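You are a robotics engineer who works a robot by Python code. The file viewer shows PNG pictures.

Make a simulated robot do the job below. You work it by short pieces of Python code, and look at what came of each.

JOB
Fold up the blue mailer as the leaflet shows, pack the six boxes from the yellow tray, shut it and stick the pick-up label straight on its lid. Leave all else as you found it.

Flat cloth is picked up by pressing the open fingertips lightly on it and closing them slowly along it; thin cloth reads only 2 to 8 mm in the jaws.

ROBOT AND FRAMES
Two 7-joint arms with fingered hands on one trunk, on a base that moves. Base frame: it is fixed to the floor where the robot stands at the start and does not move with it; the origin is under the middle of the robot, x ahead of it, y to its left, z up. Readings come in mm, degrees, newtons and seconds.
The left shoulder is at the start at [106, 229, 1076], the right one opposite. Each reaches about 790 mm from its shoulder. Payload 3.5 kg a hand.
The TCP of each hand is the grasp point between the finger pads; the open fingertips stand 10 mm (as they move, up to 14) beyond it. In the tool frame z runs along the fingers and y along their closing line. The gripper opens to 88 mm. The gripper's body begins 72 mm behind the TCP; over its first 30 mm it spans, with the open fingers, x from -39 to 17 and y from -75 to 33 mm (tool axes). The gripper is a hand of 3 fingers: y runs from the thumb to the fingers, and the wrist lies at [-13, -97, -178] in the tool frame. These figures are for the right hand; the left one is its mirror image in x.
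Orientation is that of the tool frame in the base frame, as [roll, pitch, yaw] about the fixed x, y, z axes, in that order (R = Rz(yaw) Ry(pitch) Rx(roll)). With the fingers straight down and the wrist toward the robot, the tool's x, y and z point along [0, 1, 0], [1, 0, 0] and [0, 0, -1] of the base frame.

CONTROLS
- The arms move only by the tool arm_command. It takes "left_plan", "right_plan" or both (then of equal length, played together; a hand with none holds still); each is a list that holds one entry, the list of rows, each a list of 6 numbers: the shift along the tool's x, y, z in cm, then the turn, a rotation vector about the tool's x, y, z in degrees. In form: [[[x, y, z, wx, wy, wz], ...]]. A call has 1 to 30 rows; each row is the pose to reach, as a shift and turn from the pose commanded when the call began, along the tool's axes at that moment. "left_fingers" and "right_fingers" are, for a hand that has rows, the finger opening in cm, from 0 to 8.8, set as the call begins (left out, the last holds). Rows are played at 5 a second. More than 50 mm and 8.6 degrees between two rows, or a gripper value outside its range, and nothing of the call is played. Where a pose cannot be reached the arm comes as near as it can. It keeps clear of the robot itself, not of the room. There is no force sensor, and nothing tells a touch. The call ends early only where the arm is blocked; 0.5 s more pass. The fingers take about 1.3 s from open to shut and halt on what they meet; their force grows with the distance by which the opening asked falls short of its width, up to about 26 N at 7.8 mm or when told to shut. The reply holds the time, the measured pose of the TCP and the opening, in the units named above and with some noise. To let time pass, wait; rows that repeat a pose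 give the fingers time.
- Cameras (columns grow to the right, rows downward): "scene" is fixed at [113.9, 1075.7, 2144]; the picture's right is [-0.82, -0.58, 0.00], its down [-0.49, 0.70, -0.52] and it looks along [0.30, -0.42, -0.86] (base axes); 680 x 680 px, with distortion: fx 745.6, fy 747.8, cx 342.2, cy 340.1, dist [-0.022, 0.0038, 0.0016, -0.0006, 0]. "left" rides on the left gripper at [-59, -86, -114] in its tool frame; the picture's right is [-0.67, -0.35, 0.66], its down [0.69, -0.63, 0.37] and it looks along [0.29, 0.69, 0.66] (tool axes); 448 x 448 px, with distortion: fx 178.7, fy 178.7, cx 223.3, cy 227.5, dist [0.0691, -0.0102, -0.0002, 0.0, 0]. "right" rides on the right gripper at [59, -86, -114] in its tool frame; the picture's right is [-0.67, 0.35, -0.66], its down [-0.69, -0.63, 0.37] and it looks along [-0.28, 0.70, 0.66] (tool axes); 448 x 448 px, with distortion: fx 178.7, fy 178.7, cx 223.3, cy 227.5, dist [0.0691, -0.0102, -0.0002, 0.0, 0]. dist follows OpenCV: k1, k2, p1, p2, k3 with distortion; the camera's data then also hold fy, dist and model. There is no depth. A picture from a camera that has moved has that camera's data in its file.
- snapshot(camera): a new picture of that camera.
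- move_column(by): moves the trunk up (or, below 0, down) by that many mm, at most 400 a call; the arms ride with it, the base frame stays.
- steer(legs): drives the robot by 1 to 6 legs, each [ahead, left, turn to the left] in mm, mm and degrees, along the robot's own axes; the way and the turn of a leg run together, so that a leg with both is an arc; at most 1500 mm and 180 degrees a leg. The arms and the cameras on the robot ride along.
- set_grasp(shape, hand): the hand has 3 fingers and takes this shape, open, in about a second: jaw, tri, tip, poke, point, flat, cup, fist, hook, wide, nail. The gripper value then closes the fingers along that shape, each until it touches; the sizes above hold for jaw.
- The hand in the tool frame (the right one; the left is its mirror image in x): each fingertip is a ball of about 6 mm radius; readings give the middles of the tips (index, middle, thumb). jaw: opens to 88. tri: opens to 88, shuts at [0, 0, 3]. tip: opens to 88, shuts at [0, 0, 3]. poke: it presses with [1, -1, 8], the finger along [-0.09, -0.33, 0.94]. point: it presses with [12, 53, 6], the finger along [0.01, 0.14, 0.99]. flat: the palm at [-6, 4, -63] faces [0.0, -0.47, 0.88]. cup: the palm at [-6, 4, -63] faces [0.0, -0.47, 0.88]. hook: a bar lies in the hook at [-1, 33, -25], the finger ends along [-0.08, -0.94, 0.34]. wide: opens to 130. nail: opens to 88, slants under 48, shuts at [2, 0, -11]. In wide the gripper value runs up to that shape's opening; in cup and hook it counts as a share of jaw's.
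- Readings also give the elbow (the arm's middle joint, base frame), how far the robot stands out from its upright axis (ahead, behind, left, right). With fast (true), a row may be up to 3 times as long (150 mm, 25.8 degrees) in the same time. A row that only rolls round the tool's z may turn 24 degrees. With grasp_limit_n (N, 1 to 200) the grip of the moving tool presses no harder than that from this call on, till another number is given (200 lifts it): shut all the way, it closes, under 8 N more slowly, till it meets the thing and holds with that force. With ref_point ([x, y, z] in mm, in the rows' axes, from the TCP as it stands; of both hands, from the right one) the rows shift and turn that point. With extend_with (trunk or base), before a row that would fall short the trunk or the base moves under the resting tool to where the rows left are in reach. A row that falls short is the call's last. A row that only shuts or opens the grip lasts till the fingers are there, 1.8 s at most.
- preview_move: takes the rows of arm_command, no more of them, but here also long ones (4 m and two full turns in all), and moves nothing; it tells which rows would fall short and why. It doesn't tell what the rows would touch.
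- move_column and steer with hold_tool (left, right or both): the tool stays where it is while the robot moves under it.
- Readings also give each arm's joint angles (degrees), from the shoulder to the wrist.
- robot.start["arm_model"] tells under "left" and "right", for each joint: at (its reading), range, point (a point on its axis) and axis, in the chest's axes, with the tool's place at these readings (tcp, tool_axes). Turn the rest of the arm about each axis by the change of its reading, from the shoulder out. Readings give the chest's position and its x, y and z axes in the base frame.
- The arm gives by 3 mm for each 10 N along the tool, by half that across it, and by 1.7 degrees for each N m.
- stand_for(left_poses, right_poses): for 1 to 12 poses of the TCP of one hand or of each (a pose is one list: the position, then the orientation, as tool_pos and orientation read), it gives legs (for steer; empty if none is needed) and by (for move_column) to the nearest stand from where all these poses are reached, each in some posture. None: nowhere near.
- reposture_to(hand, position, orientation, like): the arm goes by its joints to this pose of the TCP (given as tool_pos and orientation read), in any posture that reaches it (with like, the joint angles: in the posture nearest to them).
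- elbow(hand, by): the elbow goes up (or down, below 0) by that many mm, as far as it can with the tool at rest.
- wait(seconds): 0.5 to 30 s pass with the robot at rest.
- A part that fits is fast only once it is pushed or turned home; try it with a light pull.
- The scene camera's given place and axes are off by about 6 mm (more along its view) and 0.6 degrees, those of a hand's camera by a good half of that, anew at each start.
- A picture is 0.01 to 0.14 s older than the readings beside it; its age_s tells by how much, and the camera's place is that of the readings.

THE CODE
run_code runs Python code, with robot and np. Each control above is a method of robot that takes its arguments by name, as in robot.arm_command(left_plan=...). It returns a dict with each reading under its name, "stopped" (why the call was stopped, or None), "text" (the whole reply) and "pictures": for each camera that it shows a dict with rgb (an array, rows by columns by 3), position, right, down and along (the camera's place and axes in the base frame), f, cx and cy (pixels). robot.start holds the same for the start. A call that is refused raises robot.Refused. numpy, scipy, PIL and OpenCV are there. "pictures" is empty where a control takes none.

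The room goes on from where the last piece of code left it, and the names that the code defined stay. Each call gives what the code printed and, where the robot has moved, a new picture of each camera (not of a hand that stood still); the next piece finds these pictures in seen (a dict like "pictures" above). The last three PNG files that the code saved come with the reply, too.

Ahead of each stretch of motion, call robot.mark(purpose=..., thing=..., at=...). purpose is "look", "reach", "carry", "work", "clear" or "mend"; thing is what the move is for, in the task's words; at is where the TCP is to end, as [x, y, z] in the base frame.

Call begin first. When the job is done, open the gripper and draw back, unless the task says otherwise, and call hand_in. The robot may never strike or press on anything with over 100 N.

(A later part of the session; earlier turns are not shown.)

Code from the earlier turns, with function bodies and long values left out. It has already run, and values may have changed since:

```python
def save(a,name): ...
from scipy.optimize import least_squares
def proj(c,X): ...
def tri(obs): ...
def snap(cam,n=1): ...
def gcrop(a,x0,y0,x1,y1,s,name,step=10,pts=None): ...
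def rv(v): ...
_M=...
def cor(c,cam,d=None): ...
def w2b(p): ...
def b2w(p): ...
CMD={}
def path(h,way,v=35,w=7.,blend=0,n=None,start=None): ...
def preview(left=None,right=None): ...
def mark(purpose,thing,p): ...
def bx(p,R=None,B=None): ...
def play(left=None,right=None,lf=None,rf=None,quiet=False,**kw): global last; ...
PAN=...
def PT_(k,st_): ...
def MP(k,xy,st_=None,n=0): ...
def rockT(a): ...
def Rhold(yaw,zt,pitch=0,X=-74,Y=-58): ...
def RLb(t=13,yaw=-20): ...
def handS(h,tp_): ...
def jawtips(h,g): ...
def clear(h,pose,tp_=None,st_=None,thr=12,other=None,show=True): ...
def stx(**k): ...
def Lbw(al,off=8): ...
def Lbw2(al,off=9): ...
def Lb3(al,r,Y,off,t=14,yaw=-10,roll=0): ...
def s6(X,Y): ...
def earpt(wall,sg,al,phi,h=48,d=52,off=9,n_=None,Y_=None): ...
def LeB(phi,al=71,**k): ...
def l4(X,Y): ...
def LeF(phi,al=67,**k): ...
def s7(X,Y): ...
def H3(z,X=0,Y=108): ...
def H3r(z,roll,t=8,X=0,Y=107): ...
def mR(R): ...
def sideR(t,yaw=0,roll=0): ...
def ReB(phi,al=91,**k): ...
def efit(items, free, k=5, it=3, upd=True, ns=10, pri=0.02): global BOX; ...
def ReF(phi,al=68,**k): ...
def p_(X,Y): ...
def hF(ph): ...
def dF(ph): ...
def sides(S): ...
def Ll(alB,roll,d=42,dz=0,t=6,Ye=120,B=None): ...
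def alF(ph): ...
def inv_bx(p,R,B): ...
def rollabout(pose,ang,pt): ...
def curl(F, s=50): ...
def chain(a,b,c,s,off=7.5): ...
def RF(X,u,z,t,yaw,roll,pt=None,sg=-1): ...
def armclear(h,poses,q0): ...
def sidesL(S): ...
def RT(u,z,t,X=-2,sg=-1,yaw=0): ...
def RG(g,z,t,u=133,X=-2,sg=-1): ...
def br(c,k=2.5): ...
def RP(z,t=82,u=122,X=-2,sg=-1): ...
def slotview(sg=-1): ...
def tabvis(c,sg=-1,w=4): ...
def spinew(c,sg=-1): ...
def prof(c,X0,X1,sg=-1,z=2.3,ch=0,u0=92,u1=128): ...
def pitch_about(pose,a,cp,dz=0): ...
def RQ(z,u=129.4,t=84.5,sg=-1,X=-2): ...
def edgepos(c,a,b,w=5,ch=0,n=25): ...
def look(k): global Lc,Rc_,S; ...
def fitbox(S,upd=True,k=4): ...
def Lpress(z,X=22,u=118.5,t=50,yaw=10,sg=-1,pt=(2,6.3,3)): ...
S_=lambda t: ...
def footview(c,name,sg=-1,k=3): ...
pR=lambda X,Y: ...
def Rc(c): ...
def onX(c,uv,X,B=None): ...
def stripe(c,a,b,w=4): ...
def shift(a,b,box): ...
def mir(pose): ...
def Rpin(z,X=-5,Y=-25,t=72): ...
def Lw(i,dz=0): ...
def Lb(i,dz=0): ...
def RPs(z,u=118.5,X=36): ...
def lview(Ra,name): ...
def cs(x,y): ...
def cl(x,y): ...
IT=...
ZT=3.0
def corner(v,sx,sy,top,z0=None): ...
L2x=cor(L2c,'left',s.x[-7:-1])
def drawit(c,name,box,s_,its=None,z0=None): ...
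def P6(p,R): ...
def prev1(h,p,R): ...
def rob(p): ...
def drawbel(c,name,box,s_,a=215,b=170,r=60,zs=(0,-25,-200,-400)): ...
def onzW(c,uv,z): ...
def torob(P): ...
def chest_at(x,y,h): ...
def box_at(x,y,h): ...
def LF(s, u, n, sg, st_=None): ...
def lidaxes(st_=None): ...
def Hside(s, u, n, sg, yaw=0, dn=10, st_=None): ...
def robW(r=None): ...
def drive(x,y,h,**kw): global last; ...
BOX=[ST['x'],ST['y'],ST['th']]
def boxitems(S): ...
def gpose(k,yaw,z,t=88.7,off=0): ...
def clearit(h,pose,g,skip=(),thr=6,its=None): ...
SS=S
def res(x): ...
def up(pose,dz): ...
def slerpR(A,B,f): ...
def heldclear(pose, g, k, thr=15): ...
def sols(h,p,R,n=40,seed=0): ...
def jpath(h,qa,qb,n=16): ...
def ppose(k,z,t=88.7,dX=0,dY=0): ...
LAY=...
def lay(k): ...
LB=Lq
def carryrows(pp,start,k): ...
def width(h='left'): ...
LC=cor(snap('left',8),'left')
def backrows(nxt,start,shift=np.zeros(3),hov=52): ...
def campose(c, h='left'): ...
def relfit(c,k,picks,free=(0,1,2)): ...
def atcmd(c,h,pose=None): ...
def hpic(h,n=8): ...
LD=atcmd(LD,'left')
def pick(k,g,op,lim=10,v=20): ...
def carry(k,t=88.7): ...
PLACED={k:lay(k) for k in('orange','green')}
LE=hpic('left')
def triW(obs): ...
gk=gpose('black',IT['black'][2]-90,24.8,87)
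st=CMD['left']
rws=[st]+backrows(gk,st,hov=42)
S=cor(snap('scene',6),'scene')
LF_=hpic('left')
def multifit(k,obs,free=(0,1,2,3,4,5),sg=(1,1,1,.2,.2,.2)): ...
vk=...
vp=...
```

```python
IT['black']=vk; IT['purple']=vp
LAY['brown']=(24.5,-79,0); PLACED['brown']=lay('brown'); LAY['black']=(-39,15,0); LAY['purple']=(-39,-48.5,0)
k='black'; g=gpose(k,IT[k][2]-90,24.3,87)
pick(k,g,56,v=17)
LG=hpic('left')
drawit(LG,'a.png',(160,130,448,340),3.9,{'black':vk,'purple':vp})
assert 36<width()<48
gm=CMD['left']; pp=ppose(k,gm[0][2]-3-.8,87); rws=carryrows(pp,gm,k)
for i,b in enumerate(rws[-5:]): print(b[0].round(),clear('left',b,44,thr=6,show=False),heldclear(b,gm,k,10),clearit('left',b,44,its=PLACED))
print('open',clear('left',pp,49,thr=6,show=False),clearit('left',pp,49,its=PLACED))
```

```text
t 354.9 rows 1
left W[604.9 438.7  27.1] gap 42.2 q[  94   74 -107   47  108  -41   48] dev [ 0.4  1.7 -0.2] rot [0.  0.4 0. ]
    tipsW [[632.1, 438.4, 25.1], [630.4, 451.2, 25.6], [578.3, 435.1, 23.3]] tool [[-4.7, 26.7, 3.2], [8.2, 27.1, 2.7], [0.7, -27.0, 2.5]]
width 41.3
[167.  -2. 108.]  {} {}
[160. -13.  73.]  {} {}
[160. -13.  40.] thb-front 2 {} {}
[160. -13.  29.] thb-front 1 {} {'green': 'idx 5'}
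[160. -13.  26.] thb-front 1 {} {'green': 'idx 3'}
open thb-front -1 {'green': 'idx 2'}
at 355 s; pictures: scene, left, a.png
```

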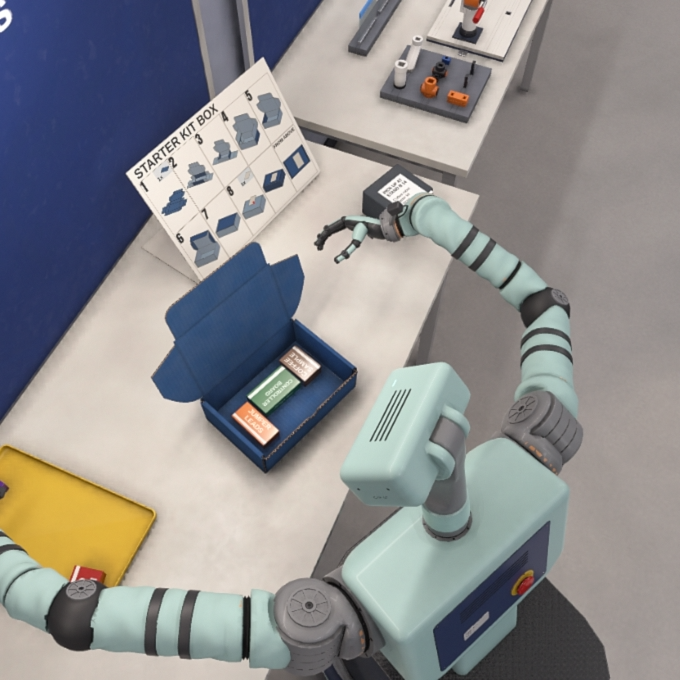

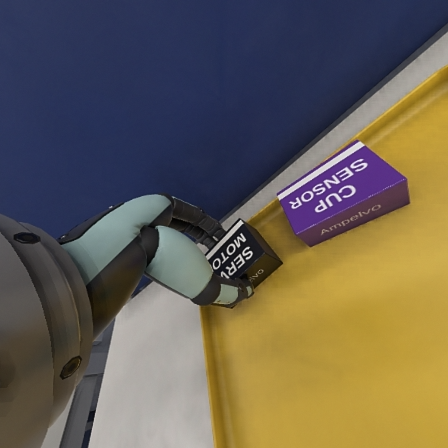

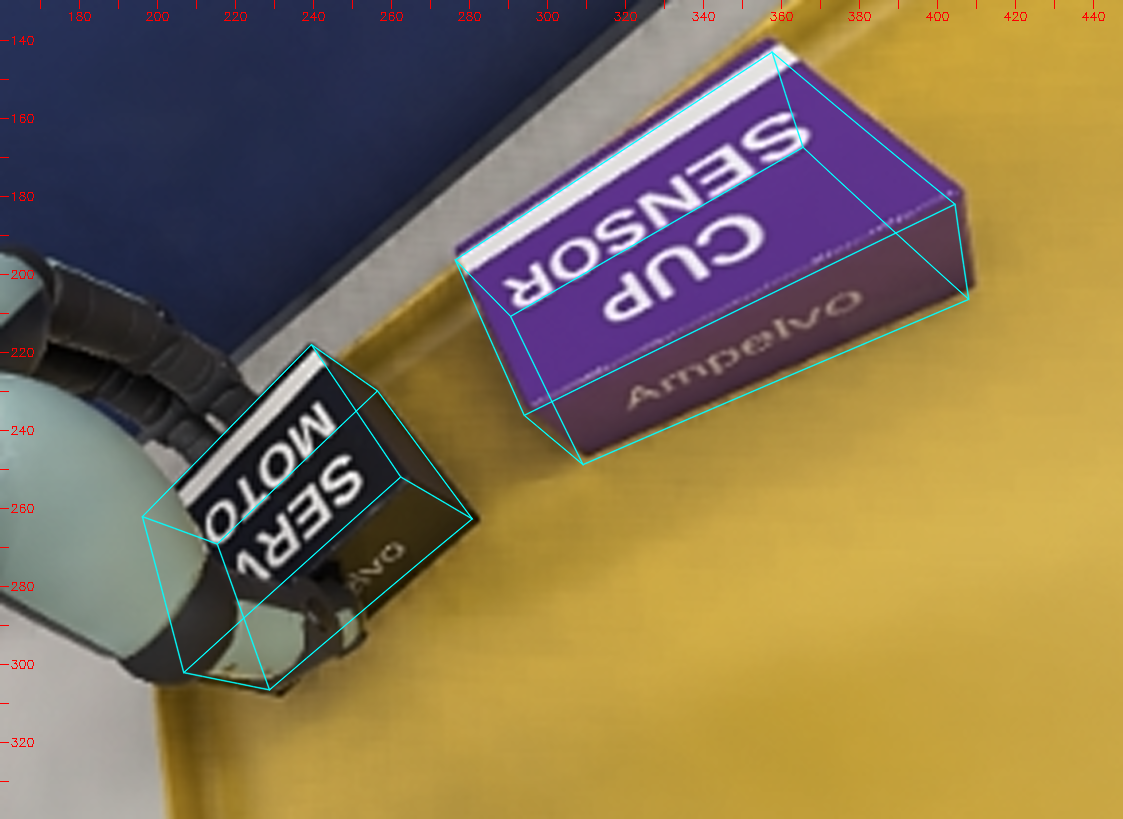

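```python
pp=carry('black',87)
Lq=hpic('left',5); drawit(br(Lq,1.5),'l.png',(100,100,448,448),3.0,{k:lay(k),**PLACED})
```

```text
[(18, 'thb-front 2', {}), (19, 'thb-front 1', {}), (20, 'thb-front 1', {})]
every row is in reach
t 360.1 rows 21
left W[160.4 -12.5  25.7] gap 40.5 q[ 126   31 -110  118   86  -87  156] dev [ 0.7  0.6 -0.5] rot [ 0.1 -0.   0.1]
    tipsW [[184.2, -25.7, 23.8], [188.8, -13.6, 24.4], [134.9, -3.9, 22.0]] tool [[-4.7, 26.7, 3.2], [8.2, 27.1, 2.7], [-0.1, -27.0, 2.2]]
at 360 s; pictures: scene, left, l.png
```

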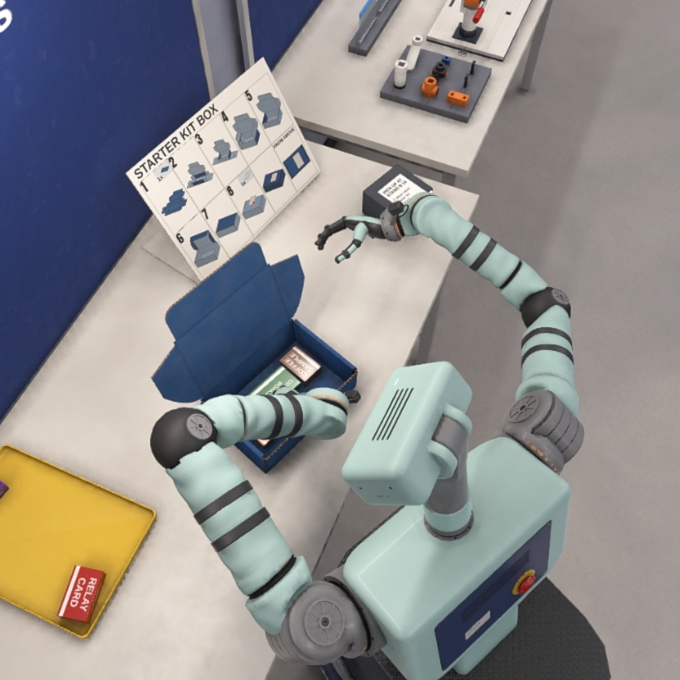

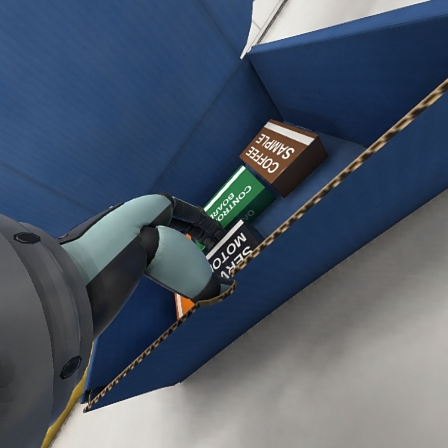

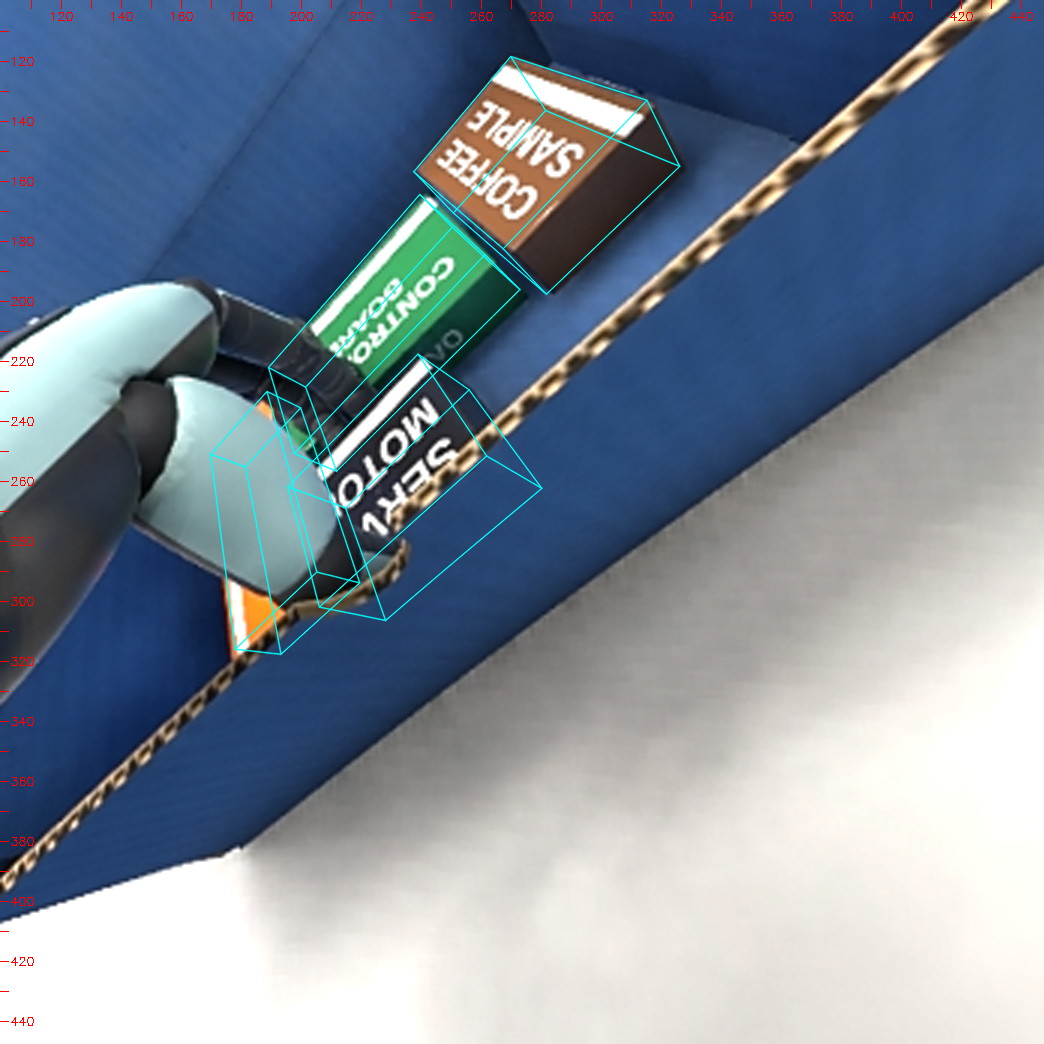

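```python
PLACED['black']=lay('black'); IT['purple'][0]+=1
gp=gpose('purple',IT['purple'][2]-90,24,87,off=6)
st=CMD['left']; rws=[st]+backrows(gp,st,hov=42)
print([(i,s) for i,s in enumerate(clear('left',b,49,thr=4,show=False) for b in rws) if s])
assert 'every row' in preview(left=rws+[gp])
mark('reach','purple box from the yellow tray',gp[0]); play(left=rws,lf=49)
S=cor(snap('scene',6),'scene'); LH=hpic('left')
efit(boxitems(S)[:-1]+[(S,'oL',(-78,125),(75,125),-1.5)],['x','y','th','lid'],k=4)
drawit(LH,'l.png',(190,190,340,340),6.5,{k:IT[k] for k in('purple',)})
drawit(br(S,1.2),'s.png',(180,300,380,490),4.5,PLACED)
```

```text
[(0, 'thb-front -1'), (1, 'thb-front 1')]
every row is in reach
t 365.6 rows 18
left W[602.7 353.2  68.1] gap 48.9 q[ 100   73 -103   52  112  -44   34] dev [-0.9 -0.4 -0.9] rot [ 0.2 -0.1 -0.3]
    tipsW [[631.4, 344.6, 66.9], [635.3, 358.6, 67.3], [571.3, 356.4, 64.2]] tool [[-4.7, 29.5, 2.7], [9.7, 31.5, 2.5], [-1.0, -31.7, 2.1]]
{'x': np.float64(191.1), 'y': np.float64(-38.7), 'th': np.float64(-19.0), 'lid': np.float64(-9.1)} res [-0.1 -0.5 -0.   0.5  0.5 -0.4 -0.1 -0.3]
at 366 s; pictures: scene, left, l.png, s.png
```

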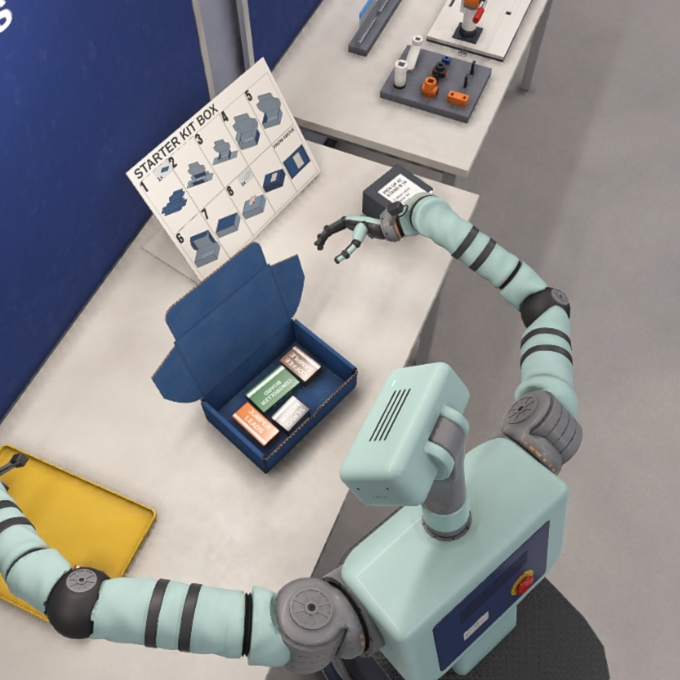

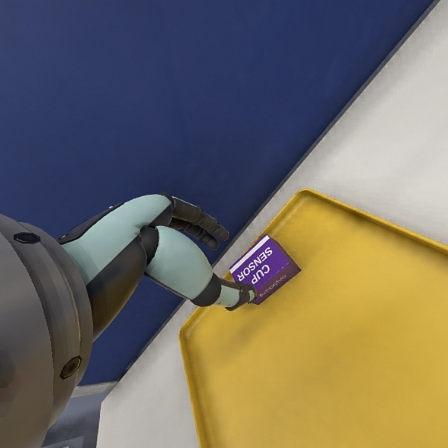

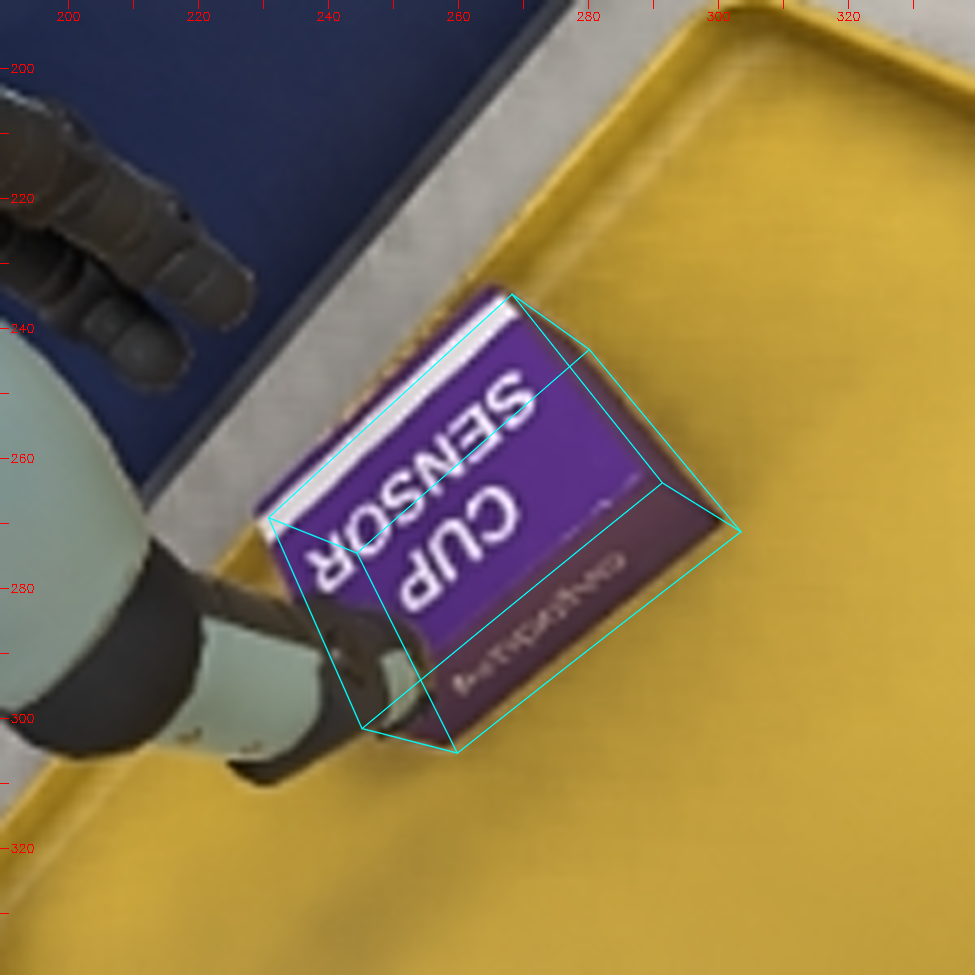

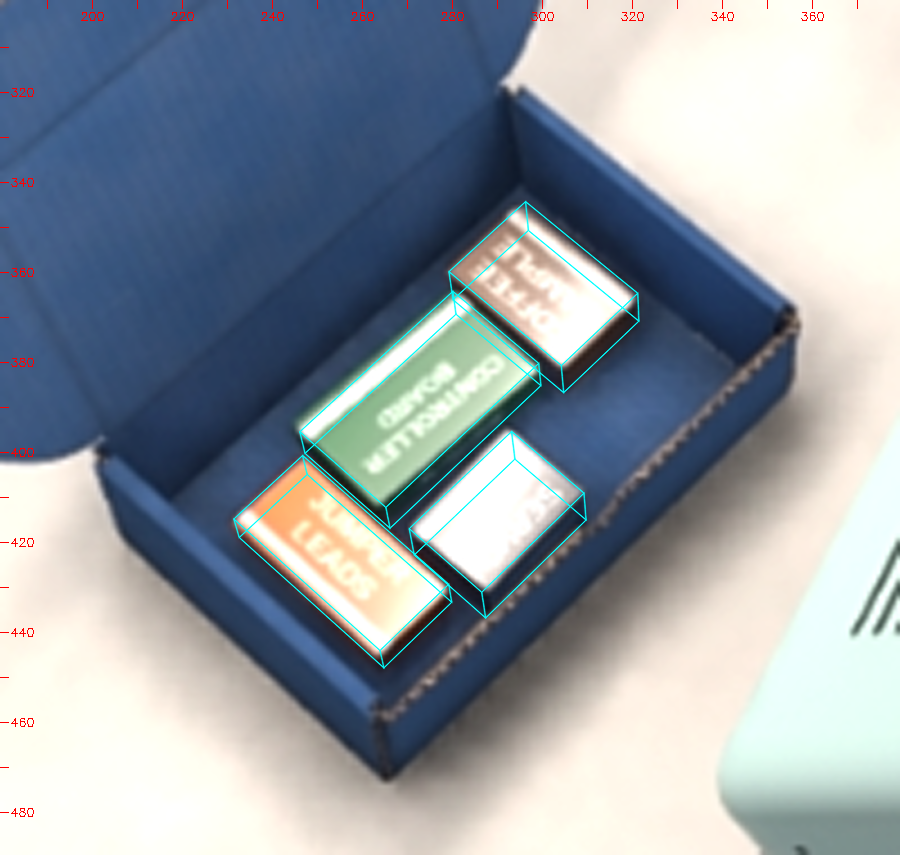

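```python
import inspect
picks=[((-1,-1,1),(265.7,233)),((1,-1,1),(228.3,267)),((-1,1,1),(289,262.5)),((-1,1,0),(301,269.7)),((1,1,0),(257.5,304))]
v=relfit(LH,'purple',picks)
```

```text
purple [606.  349.2  82.3  57.2  39.7  25.4] [ 0.6  0.7  1.   0.6 -0.5 -0.2 -0.4  0.1  0.2 -0.7]
at 366 s; pictures: none, as the robot has not moved
```

```python
IT['purple']=v
for k in ('orange','green','brown','black'): print(k, inv_bx(np.r_[PLACED[k][:2],0]).round(1))
PLACED['green'][:2]=bx([28,-2.8,0])[:2]
g=gpose('purple',IT['purple'][2]-90,24,87,off=6)
print(g[0].round(1),CMD['left'][0].round(1))
print(clearit('left',g,53,skip=('purple','black','green','brown','orange')))
preview(left=path('left',[g],v=20))
drawit(LH,'a.png',(180,180,360,360),5,its={'purple':IT['purple']})
pp=ppose('purple',24-3-.8,88.7,dY=6)
print(pp[0], inv_bx(pp[0]))
print(clearit('left',pp,45,its=PLACED,thr=10)); clear('left',pp,45)
print(clearit('left',pp,40,its=PLACED,thr=10))
```

```text
Traceback (most recent call last):
  File "code214", line 2, in <module>
    for k in ('orange','green','brown','black'): print(k, inv_bx(np.r_[PLACED[k][:2],0]).round(1))
                                                          ~~~~~~^^^^^^^^^^^^^^^^^^^^^^^^
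TypeError: inv_bx() missing 2 required positional arguments: 'R' and 'B'
at 366 s; pictures: none, as the robot has not moved
```

```python
def ib(p):
    return (np.array(p,float)-np.r_[BOX[0],BOX[1],0])@rv([0,0,BOX[2]])
for k in ('orange','green','brown','black'): print(k, ib(np.r_[PLACED[k][:2],0]).round(1))
PLACED['green'][:2]=list(bx([28,-2.8,0])[:2])
g=gpose('purple',IT['purple'][2]-90,24,87,off=6)
print(g[0].round(1),CMD['left'][0].round(1))
print(clearit('left',g,53,skip=('purple','black','green','brown','orange')))
preview(left=path('left',[g],v=20))
drawit(LH,'a.png',(180,180,360,360),5,its={'purple':IT['purple']})
pp=ppose('purple',24-3-.8,88.7,dY=6)
print(pp[0], ib(pp[0]))
print(clearit('left',pp,45,its=PLACED,thr=10)); clear('left',pp,45)
print(clearit('left',pp,40,its=PLACED,thr=10))
```

```text
orange [ 1.2 71.4  0. ]
green [27.4 -2.9  0. ]
brown [ 25.5 -79.1   0. ]
black [-37.9  15.    0. ]
[606.5 354.2  27. ] [603.6 353.5  69. ]
{}
every row is in reach
[140.02 -67.09  22.9 ] [-39.07 -43.5   22.9 ]
{'green': 'idx 2', 'brown': 'idx -1'}
    thb-front 1, thbT-front 8, thbT-base 12
{'green': 'idx 4', 'brown': 'idx -1'}
at 366 s; pictures: scene, a.png
```

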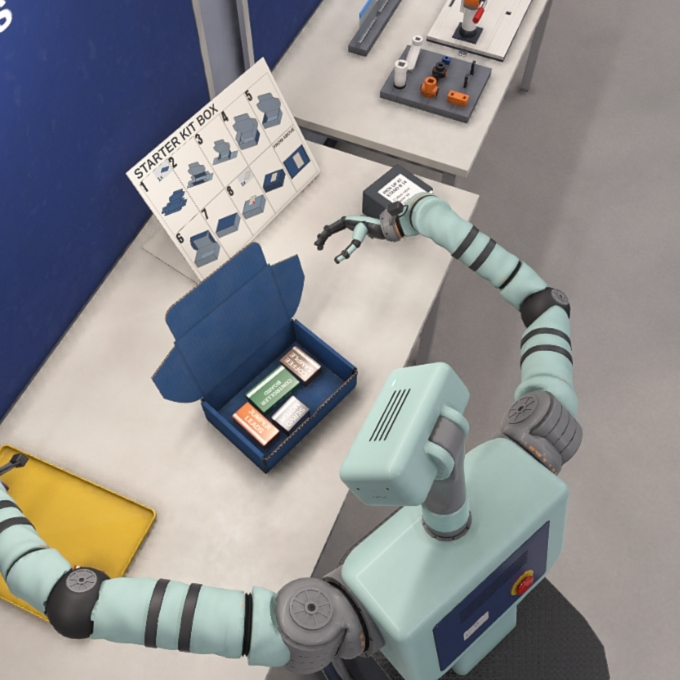

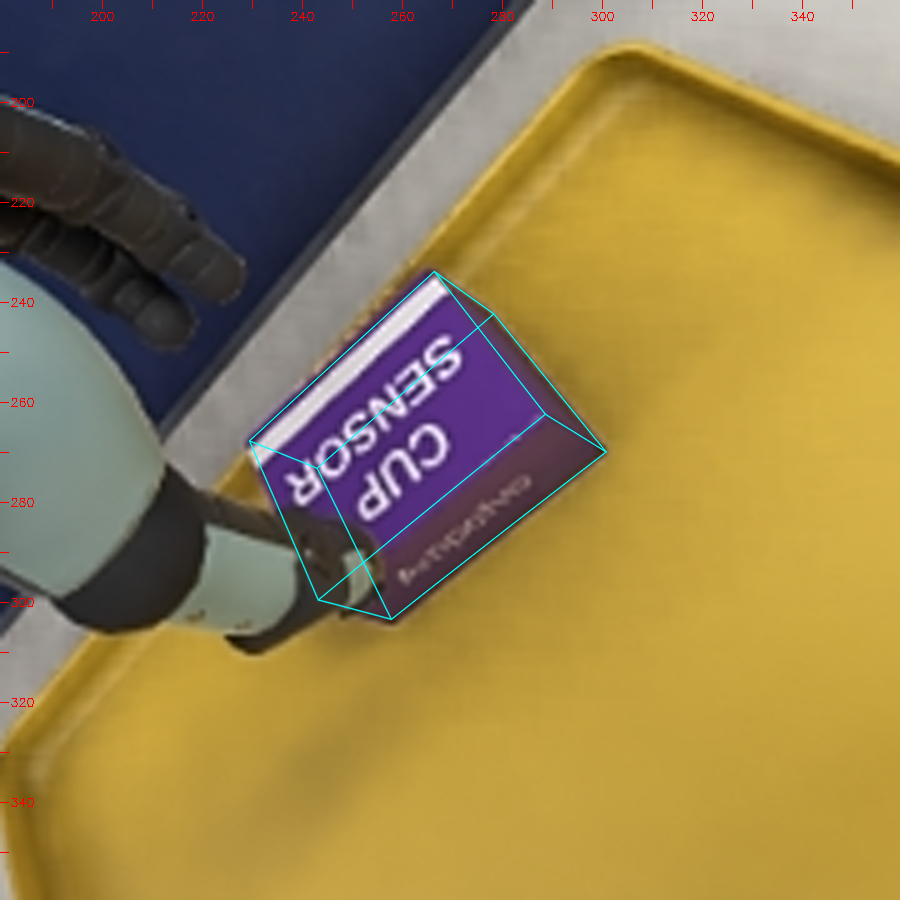

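```python
g=gpose('purple',IT['purple'][2]-90,23.5,87,off=8.5)
pick('purple',g,53)
print(ZT)
c=hpic('left'); drawit(c,'a.png',(140,140,340,340),4.5,its={'purple':IT['purple']})
```

```text
t 368.6 rows 1
left W[606.  355.5  26.1] gap 35.9 q[  95   70 -104   47  114  -38   31] dev [-0.9 -1.2 -0.4] rot [ 0.2 -0.1  0. ]
    tipsW [[628.7, 347.6, 24.3], [630.0, 361.8, 24.2], [580.3, 359.4, 21.1]] tool [[-4.8, 23.4, 3.0], [9.5, 22.8, 3.1], [0.5, -26.2, 3.5]]
width 36.7
3.0
at 369 s; pictures: scene, left, a.png
```

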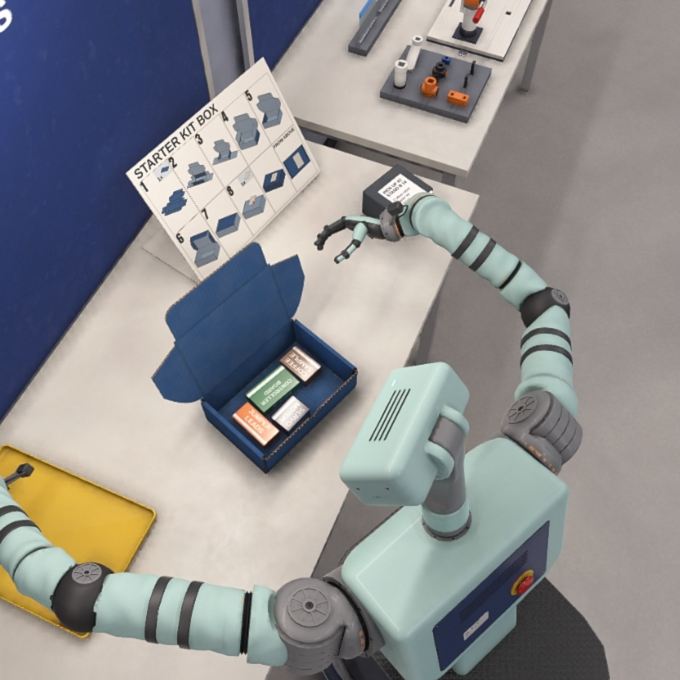

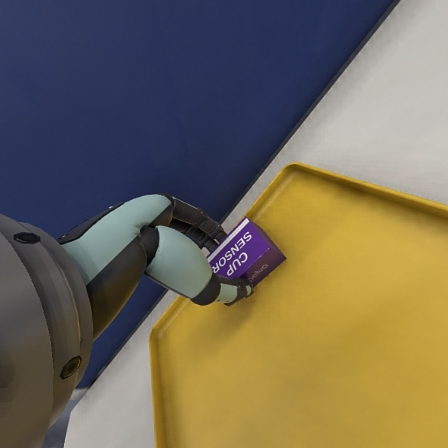

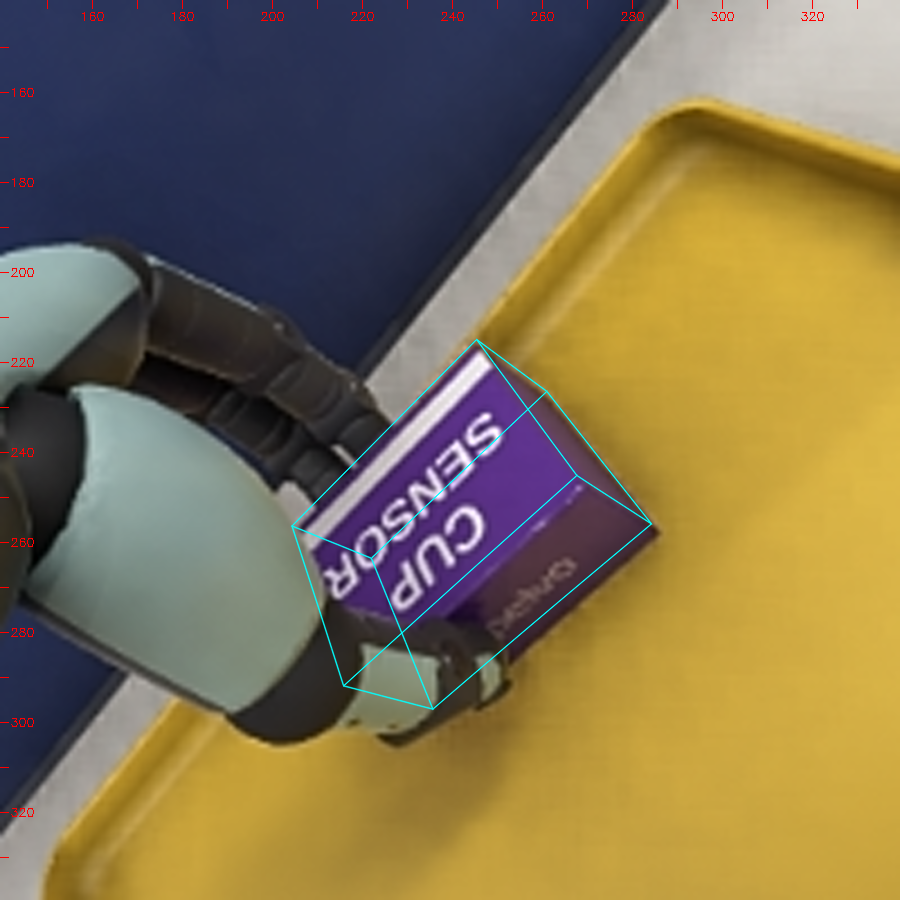

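```python
LAY['purple']=(-37.5,-48.5+8.5,0)
pp=carry('purple',87)
LAY['purple']=(-39,-48.5,0)
PLACED['purple']=lay('purple')
c=hpic('left'); drawit(c,'a.png',(120,120,360,360),4,its=PLACED)
```

```text
[]
every row is in reach
t 373.7 rows 21
left W[142.  -66.3  24.3] gap 35.5 q[ 129   21 -109  107   91  -85  154] dev [-0.1 -1.1 -1.1] rot [ 0.1 -0.   0.2]
    tipsW [[162.7, -78.5, 22.5], [166.8, -64.7, 22.4], [117.6, -57.4, 19.4]] tool [[-4.8, 23.4, 3.0], [9.5, 22.8, 3.1], [0.5, -26.2, 3.5]]
at 374 s; pictures: scene, left, a.png
```

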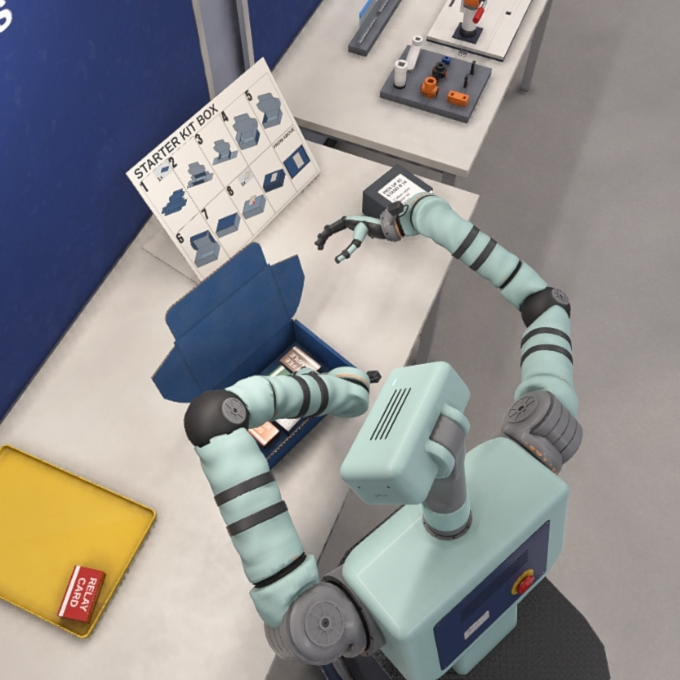

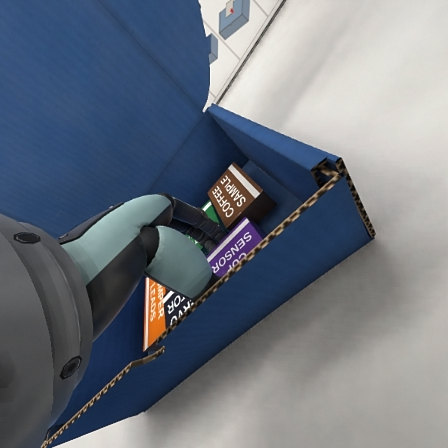

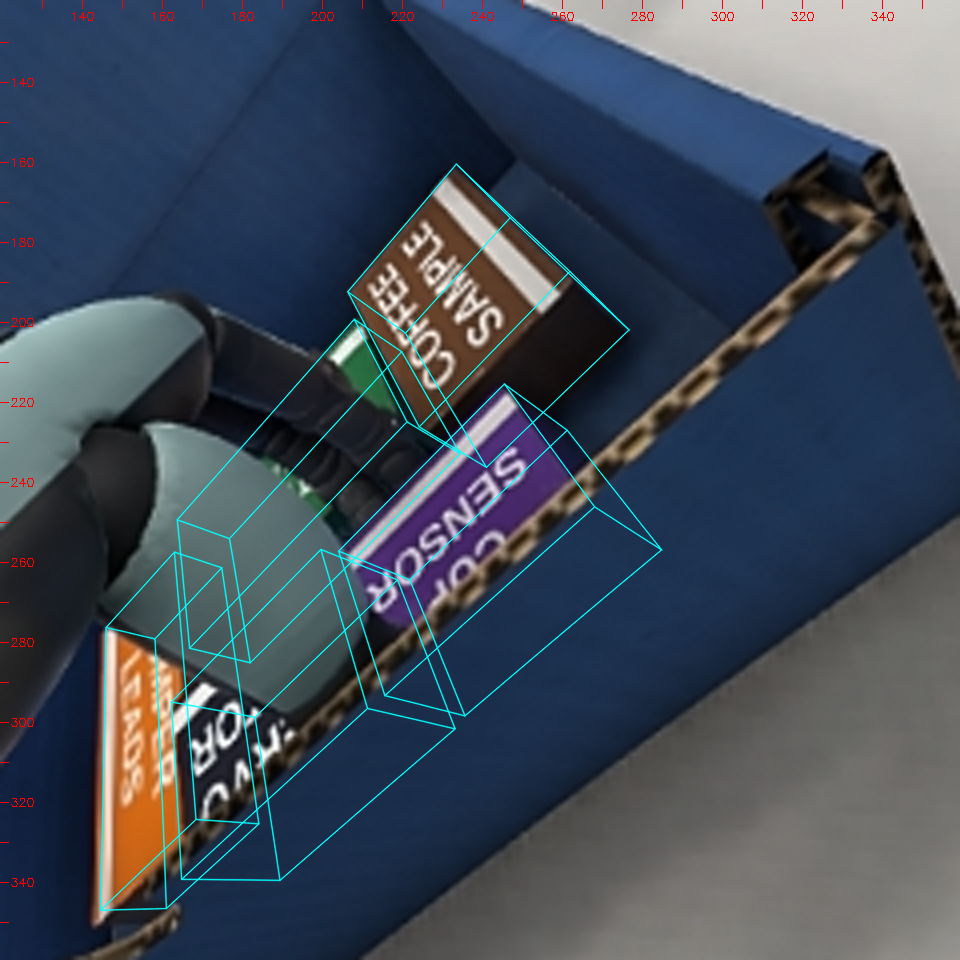

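```python
st=CMD['left']
nxt=gpose('red',IT['red'][2]-90,16,88.7)
r=[st]+backrows(nxt,st,hov=46)
print([(i,clear('left',b,45,thr=2,show=False)) for i,b in enumerate(r) if clear('left',b,45,thr=2,show=False)])
assert 'every row' in preview(left=r)
mark('clear','purple box in the mailer',r[-1][0])
play(left=r[:6],lf=45,quiet=True)
mark('reach','red box from the yellow tray',nxt[0])
play(left=r[6:],lf=66)
LH=hpic('left'); drawit(LH,'a.png',(180,180,360,360),5,its={'red':IT['red']})
S=cor(snap('scene',6),'scene'); drawit(S,'b.png',(190,300,370,480),5,its=PLACED)
```

```text
[(0, 'thb-front 2')]
every row is in reach
t 379.4 rows 11
left W[344.6 430.3  64.5] gap 65.9 q[ 122  120 -122  128   72  -74  105] dev [-1.5 -1.3 -0.5] rot [-0.1 -0.  -0.1]
    tipsW [[383.6, 434.6, 62.5], [380.4, 447.4, 62.7], [305.7, 421.6, 60.3]] tool [[-4.3, 38.9, 2.8], [8.9, 38.6, 2.6], [0.0, -40.0, 3.2]]
at 379 s; pictures: scene, left, a.png, b.png
```

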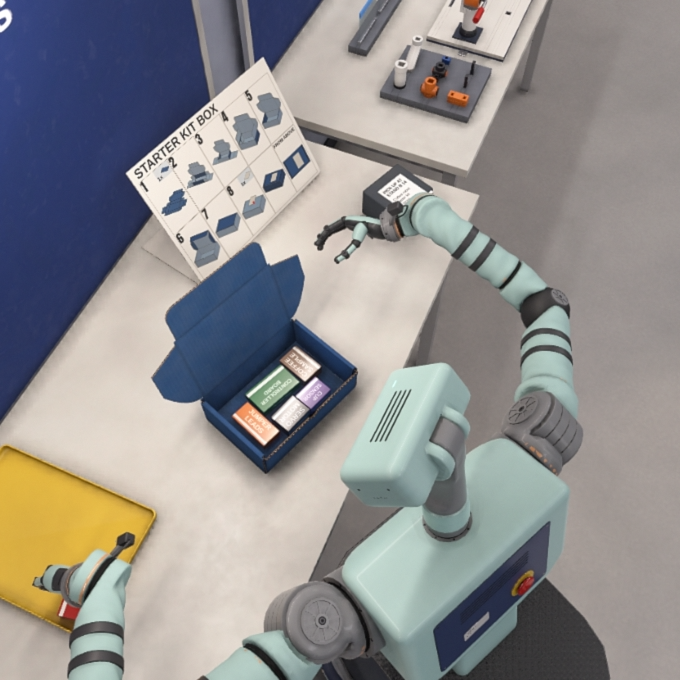

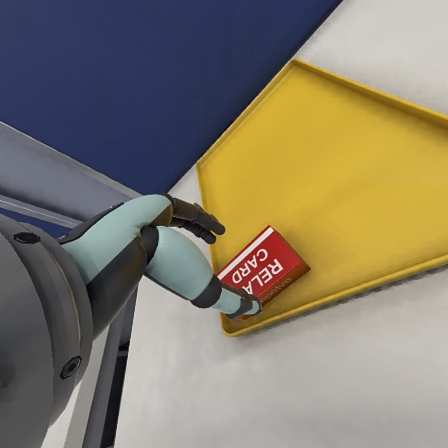

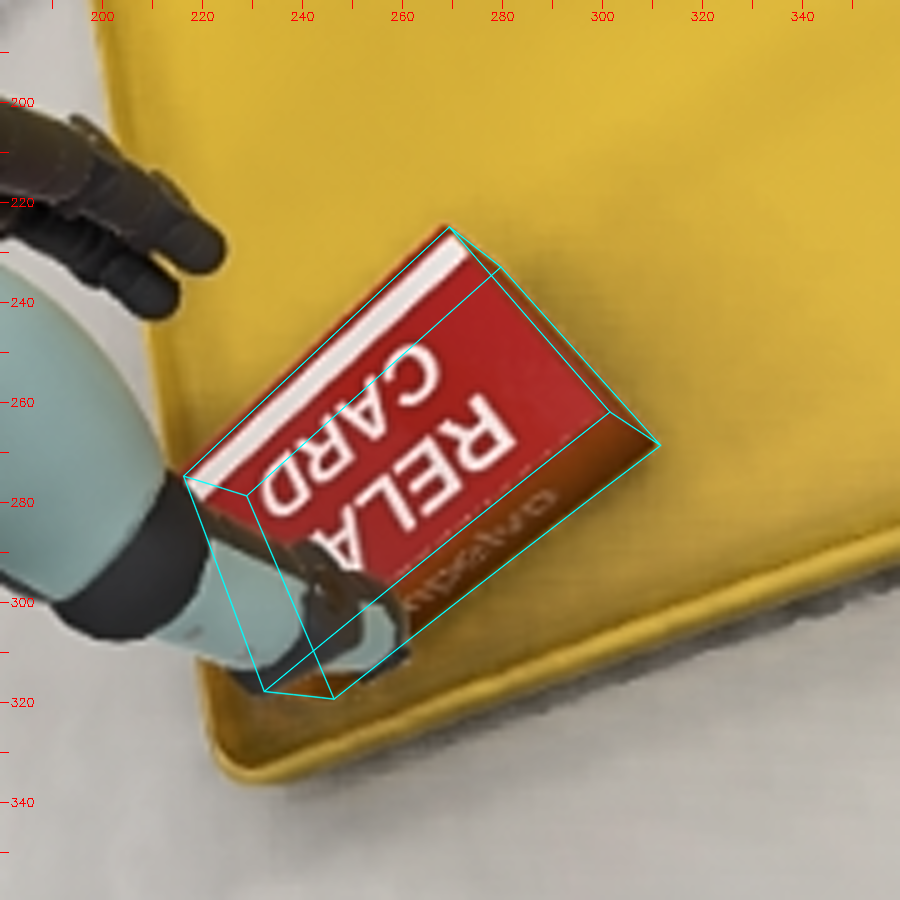

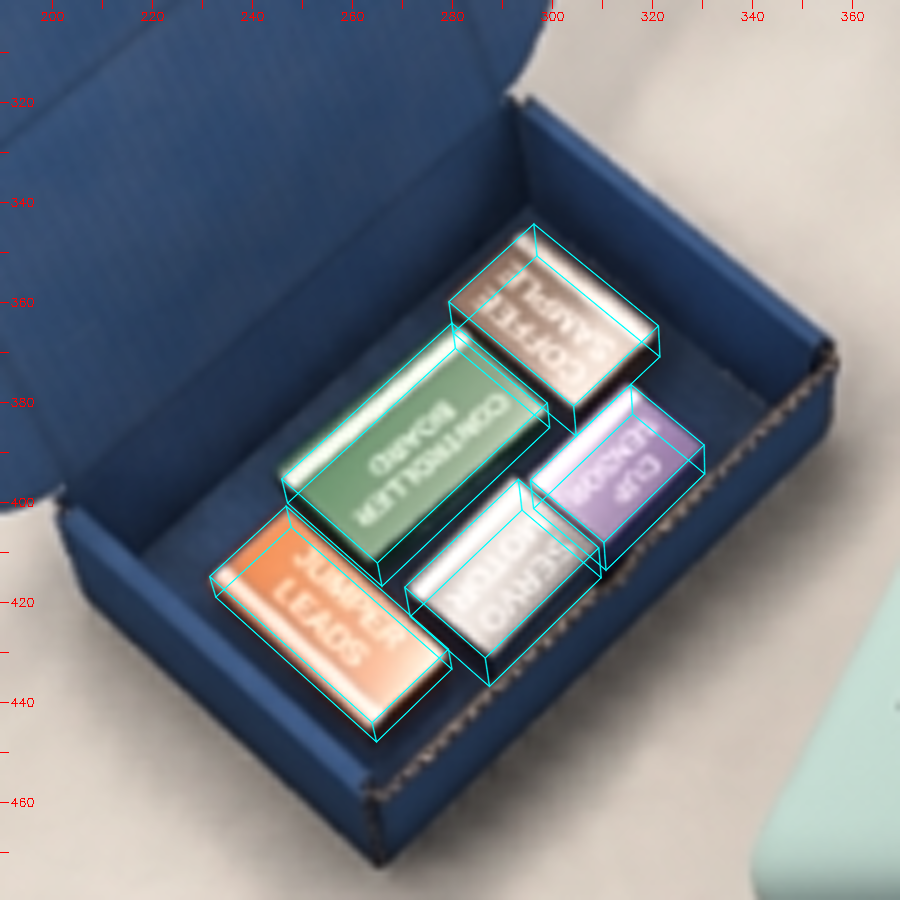

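```python
for uv in [(260,322.5),(260,325),(300,305.5),(300,308)]:
    print(uv,onzW(LH,uv,17).round(1))
for uv in [(260,316.5),(300,299)]:
    print(uv,onzW(LH,uv,3).round(1))
g=gpose('red',IT['red'][2]-90,18,88.7)
for op in (60,62,66): print(op,(jawtips('left',op)@g[1].T+g[0]).round(1).tolist(), clearit('left',g,op,skip=('purple','black','green','brown','orange')))
LAY['red']=(28.5,-2.8,21.4)
pp=ppose('red',g[0][2]-3-.8,88.7); print(ib(pp[0])); clear('left',pp,57); print(clearit('left',pp,57,its=PLACED,thr=10))
```

```text
(260, 322.5) [[301.6 445.3  17. ]]
(260, 325) [[299.8 446.   17. ]]
(300, 305.5) [[302.9 405.1  17. ]]
(300, 308) [[301.2 405.9  17. ]]
(260, 316.5) [[309.4 451.5   3. ]]
(300, 299) [[310.7 407.2   3. ]]
60 [[382.7, 434.6, 18.8], [379.6, 448.3, 18.8], [310.8, 423.7, 18.2]] {'red': 'idxT 5'}
62 [[383.7, 434.9, 18.8], [380.6, 448.5, 18.8], [309.8, 423.4, 18.2]] {'red': 'idxT 6'}
66 [[385.6, 435.3, 18.9], [382.6, 449.0, 18.9], [307.8, 423.0, 18.1]] {}
[28.43 -3.8  41.3 ]
    idx-back 7, idx-lid 7, mid-back 9, mid-lid 9
{'black': 'thbT 7'}
at 379 s; pictures: none, as the robot has not moved
```

```python
pick('red',g,60)
w_=width()
assert 45<w_<53
pp=carry('red',88.7)
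PLACED['red']=lay('red')
c=hpic('left'); drawit(c,'a.png',(120,120,360,360),4,its=PLACED)
```

```text
t 381.7 rows 1
left W[344.8 431.6  20.8] gap 48.1 q[ 117  115 -127  127   62  -66  112] dev [-1.3  0.  -0.2] rot [-0.1 -0.  -0.1]
    tipsW [[374.2, 432.5, 18.2], [371.1, 446.2, 18.3], [313.4, 425.0, 17.3]] tool [[-5.5, 28.8, 3.2], [8.6, 28.8, 3.1], [0.4, -32.1, 2.7]]
width 48.3
[]
every row is in reach
t 385.4 rows 17
left W[218.1 -53.5  42. ] gap 45.9 q[ 122   33 -104  103   88  -85  137] dev [ 1.3 -2.   0.7] rot [ 0.3 -0.1 -0.1]
    tipsW [[243.1, -67.4, 40.0], [248.2, -54.8, 39.6], [188.1, -43.4, 39.9]] tool [[-4.9, 28.1, 2.6], [8.6, 28.8, 3.1], [-0.3, -31.7, 1.3]]
at 385 s; pictures: scene, left, a.png
```

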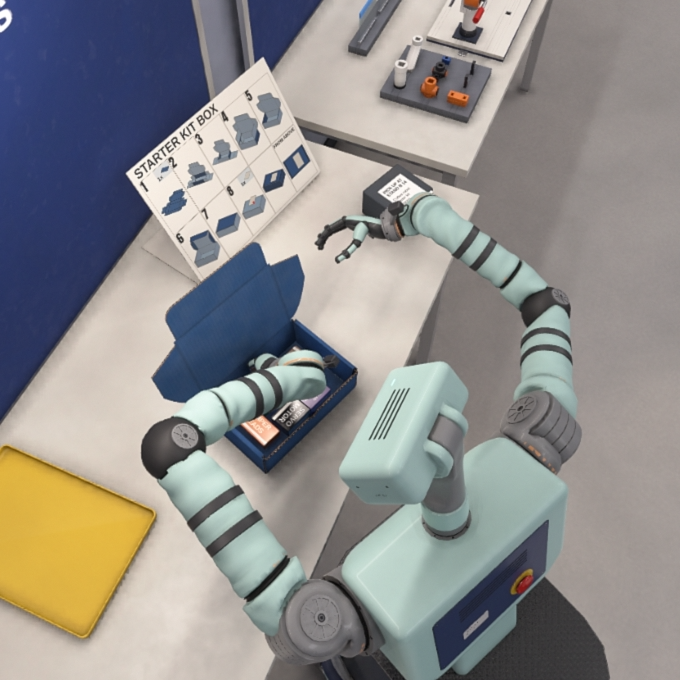

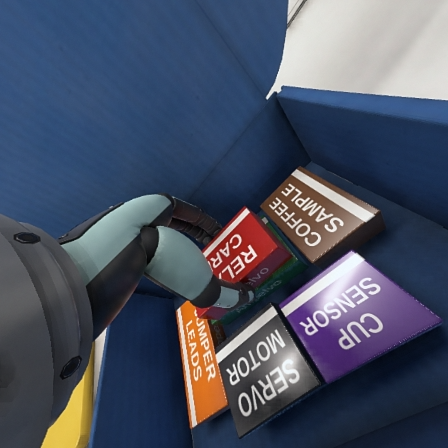

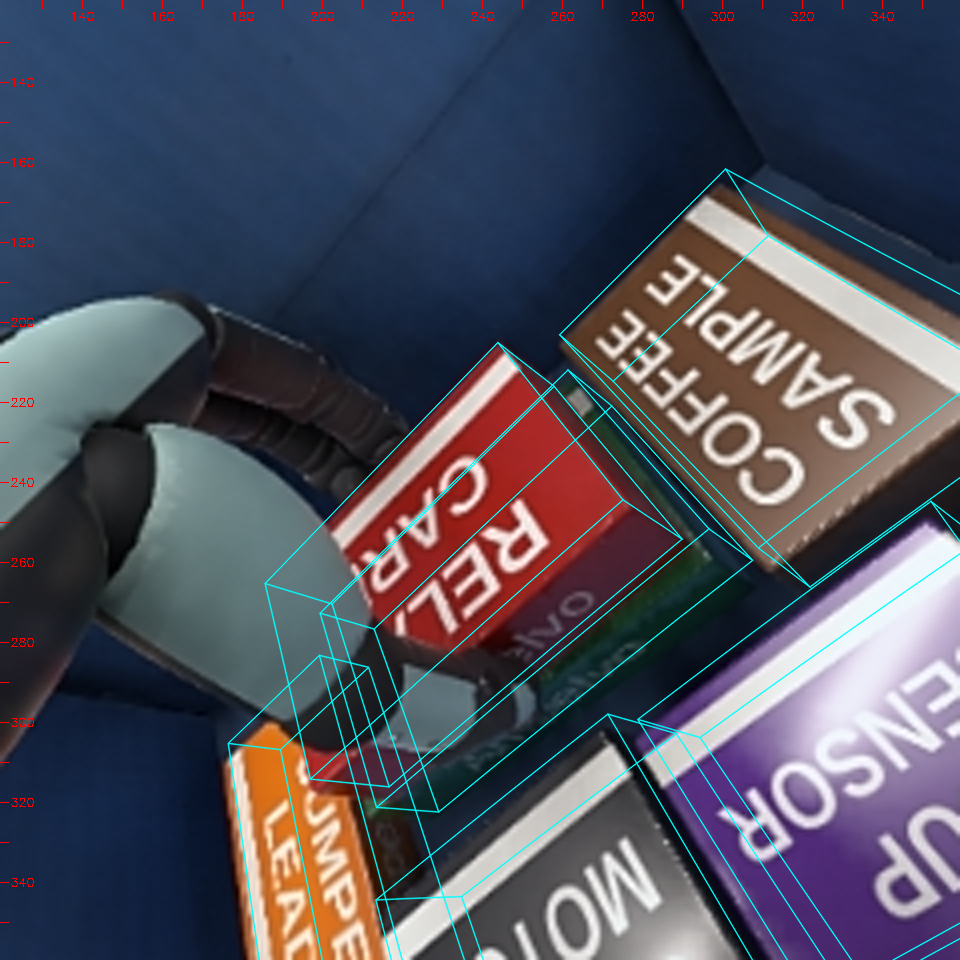

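```python
for k in ('base','back','lid','tuck','dL','dR','iL','front'): print(k,PAN.get(k))
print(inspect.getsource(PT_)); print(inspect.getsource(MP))
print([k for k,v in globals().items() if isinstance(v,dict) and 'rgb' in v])
S=cor(snap('scene',12),'scene')
save(gcrop(S['rgb'],170,120,330,290,6,'a.png'),'a.png')
print(_M['left']['rg'],_M['right']['rg'])
```

```text
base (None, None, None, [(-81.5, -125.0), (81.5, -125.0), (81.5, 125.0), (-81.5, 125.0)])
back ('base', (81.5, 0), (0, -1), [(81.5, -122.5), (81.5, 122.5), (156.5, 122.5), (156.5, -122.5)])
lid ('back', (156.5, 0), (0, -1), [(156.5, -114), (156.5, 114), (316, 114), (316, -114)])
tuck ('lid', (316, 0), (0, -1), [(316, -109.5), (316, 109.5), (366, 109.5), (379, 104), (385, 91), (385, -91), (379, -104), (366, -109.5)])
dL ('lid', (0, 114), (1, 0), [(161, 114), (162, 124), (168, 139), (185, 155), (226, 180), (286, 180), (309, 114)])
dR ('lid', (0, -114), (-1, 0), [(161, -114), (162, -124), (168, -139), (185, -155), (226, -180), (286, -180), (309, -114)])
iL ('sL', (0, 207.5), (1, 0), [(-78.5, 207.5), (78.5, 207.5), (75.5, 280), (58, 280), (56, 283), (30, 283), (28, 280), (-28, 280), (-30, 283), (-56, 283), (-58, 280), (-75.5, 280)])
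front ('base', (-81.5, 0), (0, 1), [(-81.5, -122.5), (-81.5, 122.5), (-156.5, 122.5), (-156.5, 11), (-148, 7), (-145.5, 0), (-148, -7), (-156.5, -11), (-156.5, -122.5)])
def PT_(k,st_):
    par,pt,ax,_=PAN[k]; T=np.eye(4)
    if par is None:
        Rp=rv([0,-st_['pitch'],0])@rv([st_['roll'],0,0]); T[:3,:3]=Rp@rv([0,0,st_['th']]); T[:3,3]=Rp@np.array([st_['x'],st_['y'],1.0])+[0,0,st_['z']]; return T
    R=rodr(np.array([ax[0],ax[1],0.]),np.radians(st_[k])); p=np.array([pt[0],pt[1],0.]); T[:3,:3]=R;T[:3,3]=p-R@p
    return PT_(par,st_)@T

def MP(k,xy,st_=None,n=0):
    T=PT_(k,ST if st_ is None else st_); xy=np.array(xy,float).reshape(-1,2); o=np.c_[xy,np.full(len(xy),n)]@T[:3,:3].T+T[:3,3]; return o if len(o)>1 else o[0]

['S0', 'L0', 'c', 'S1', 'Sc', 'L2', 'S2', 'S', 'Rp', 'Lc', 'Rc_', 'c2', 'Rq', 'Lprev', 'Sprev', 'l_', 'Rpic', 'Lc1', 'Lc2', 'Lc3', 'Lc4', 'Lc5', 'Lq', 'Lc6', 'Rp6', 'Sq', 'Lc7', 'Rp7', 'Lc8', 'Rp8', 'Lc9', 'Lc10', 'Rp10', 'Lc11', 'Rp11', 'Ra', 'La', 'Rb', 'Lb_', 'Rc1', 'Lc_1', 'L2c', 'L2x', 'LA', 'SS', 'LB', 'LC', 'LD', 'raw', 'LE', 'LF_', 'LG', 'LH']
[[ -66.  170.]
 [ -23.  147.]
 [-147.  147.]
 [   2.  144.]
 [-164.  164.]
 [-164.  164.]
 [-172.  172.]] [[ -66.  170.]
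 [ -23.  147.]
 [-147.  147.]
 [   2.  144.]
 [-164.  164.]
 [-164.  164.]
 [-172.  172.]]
at 385 s; pictures: a.png
```

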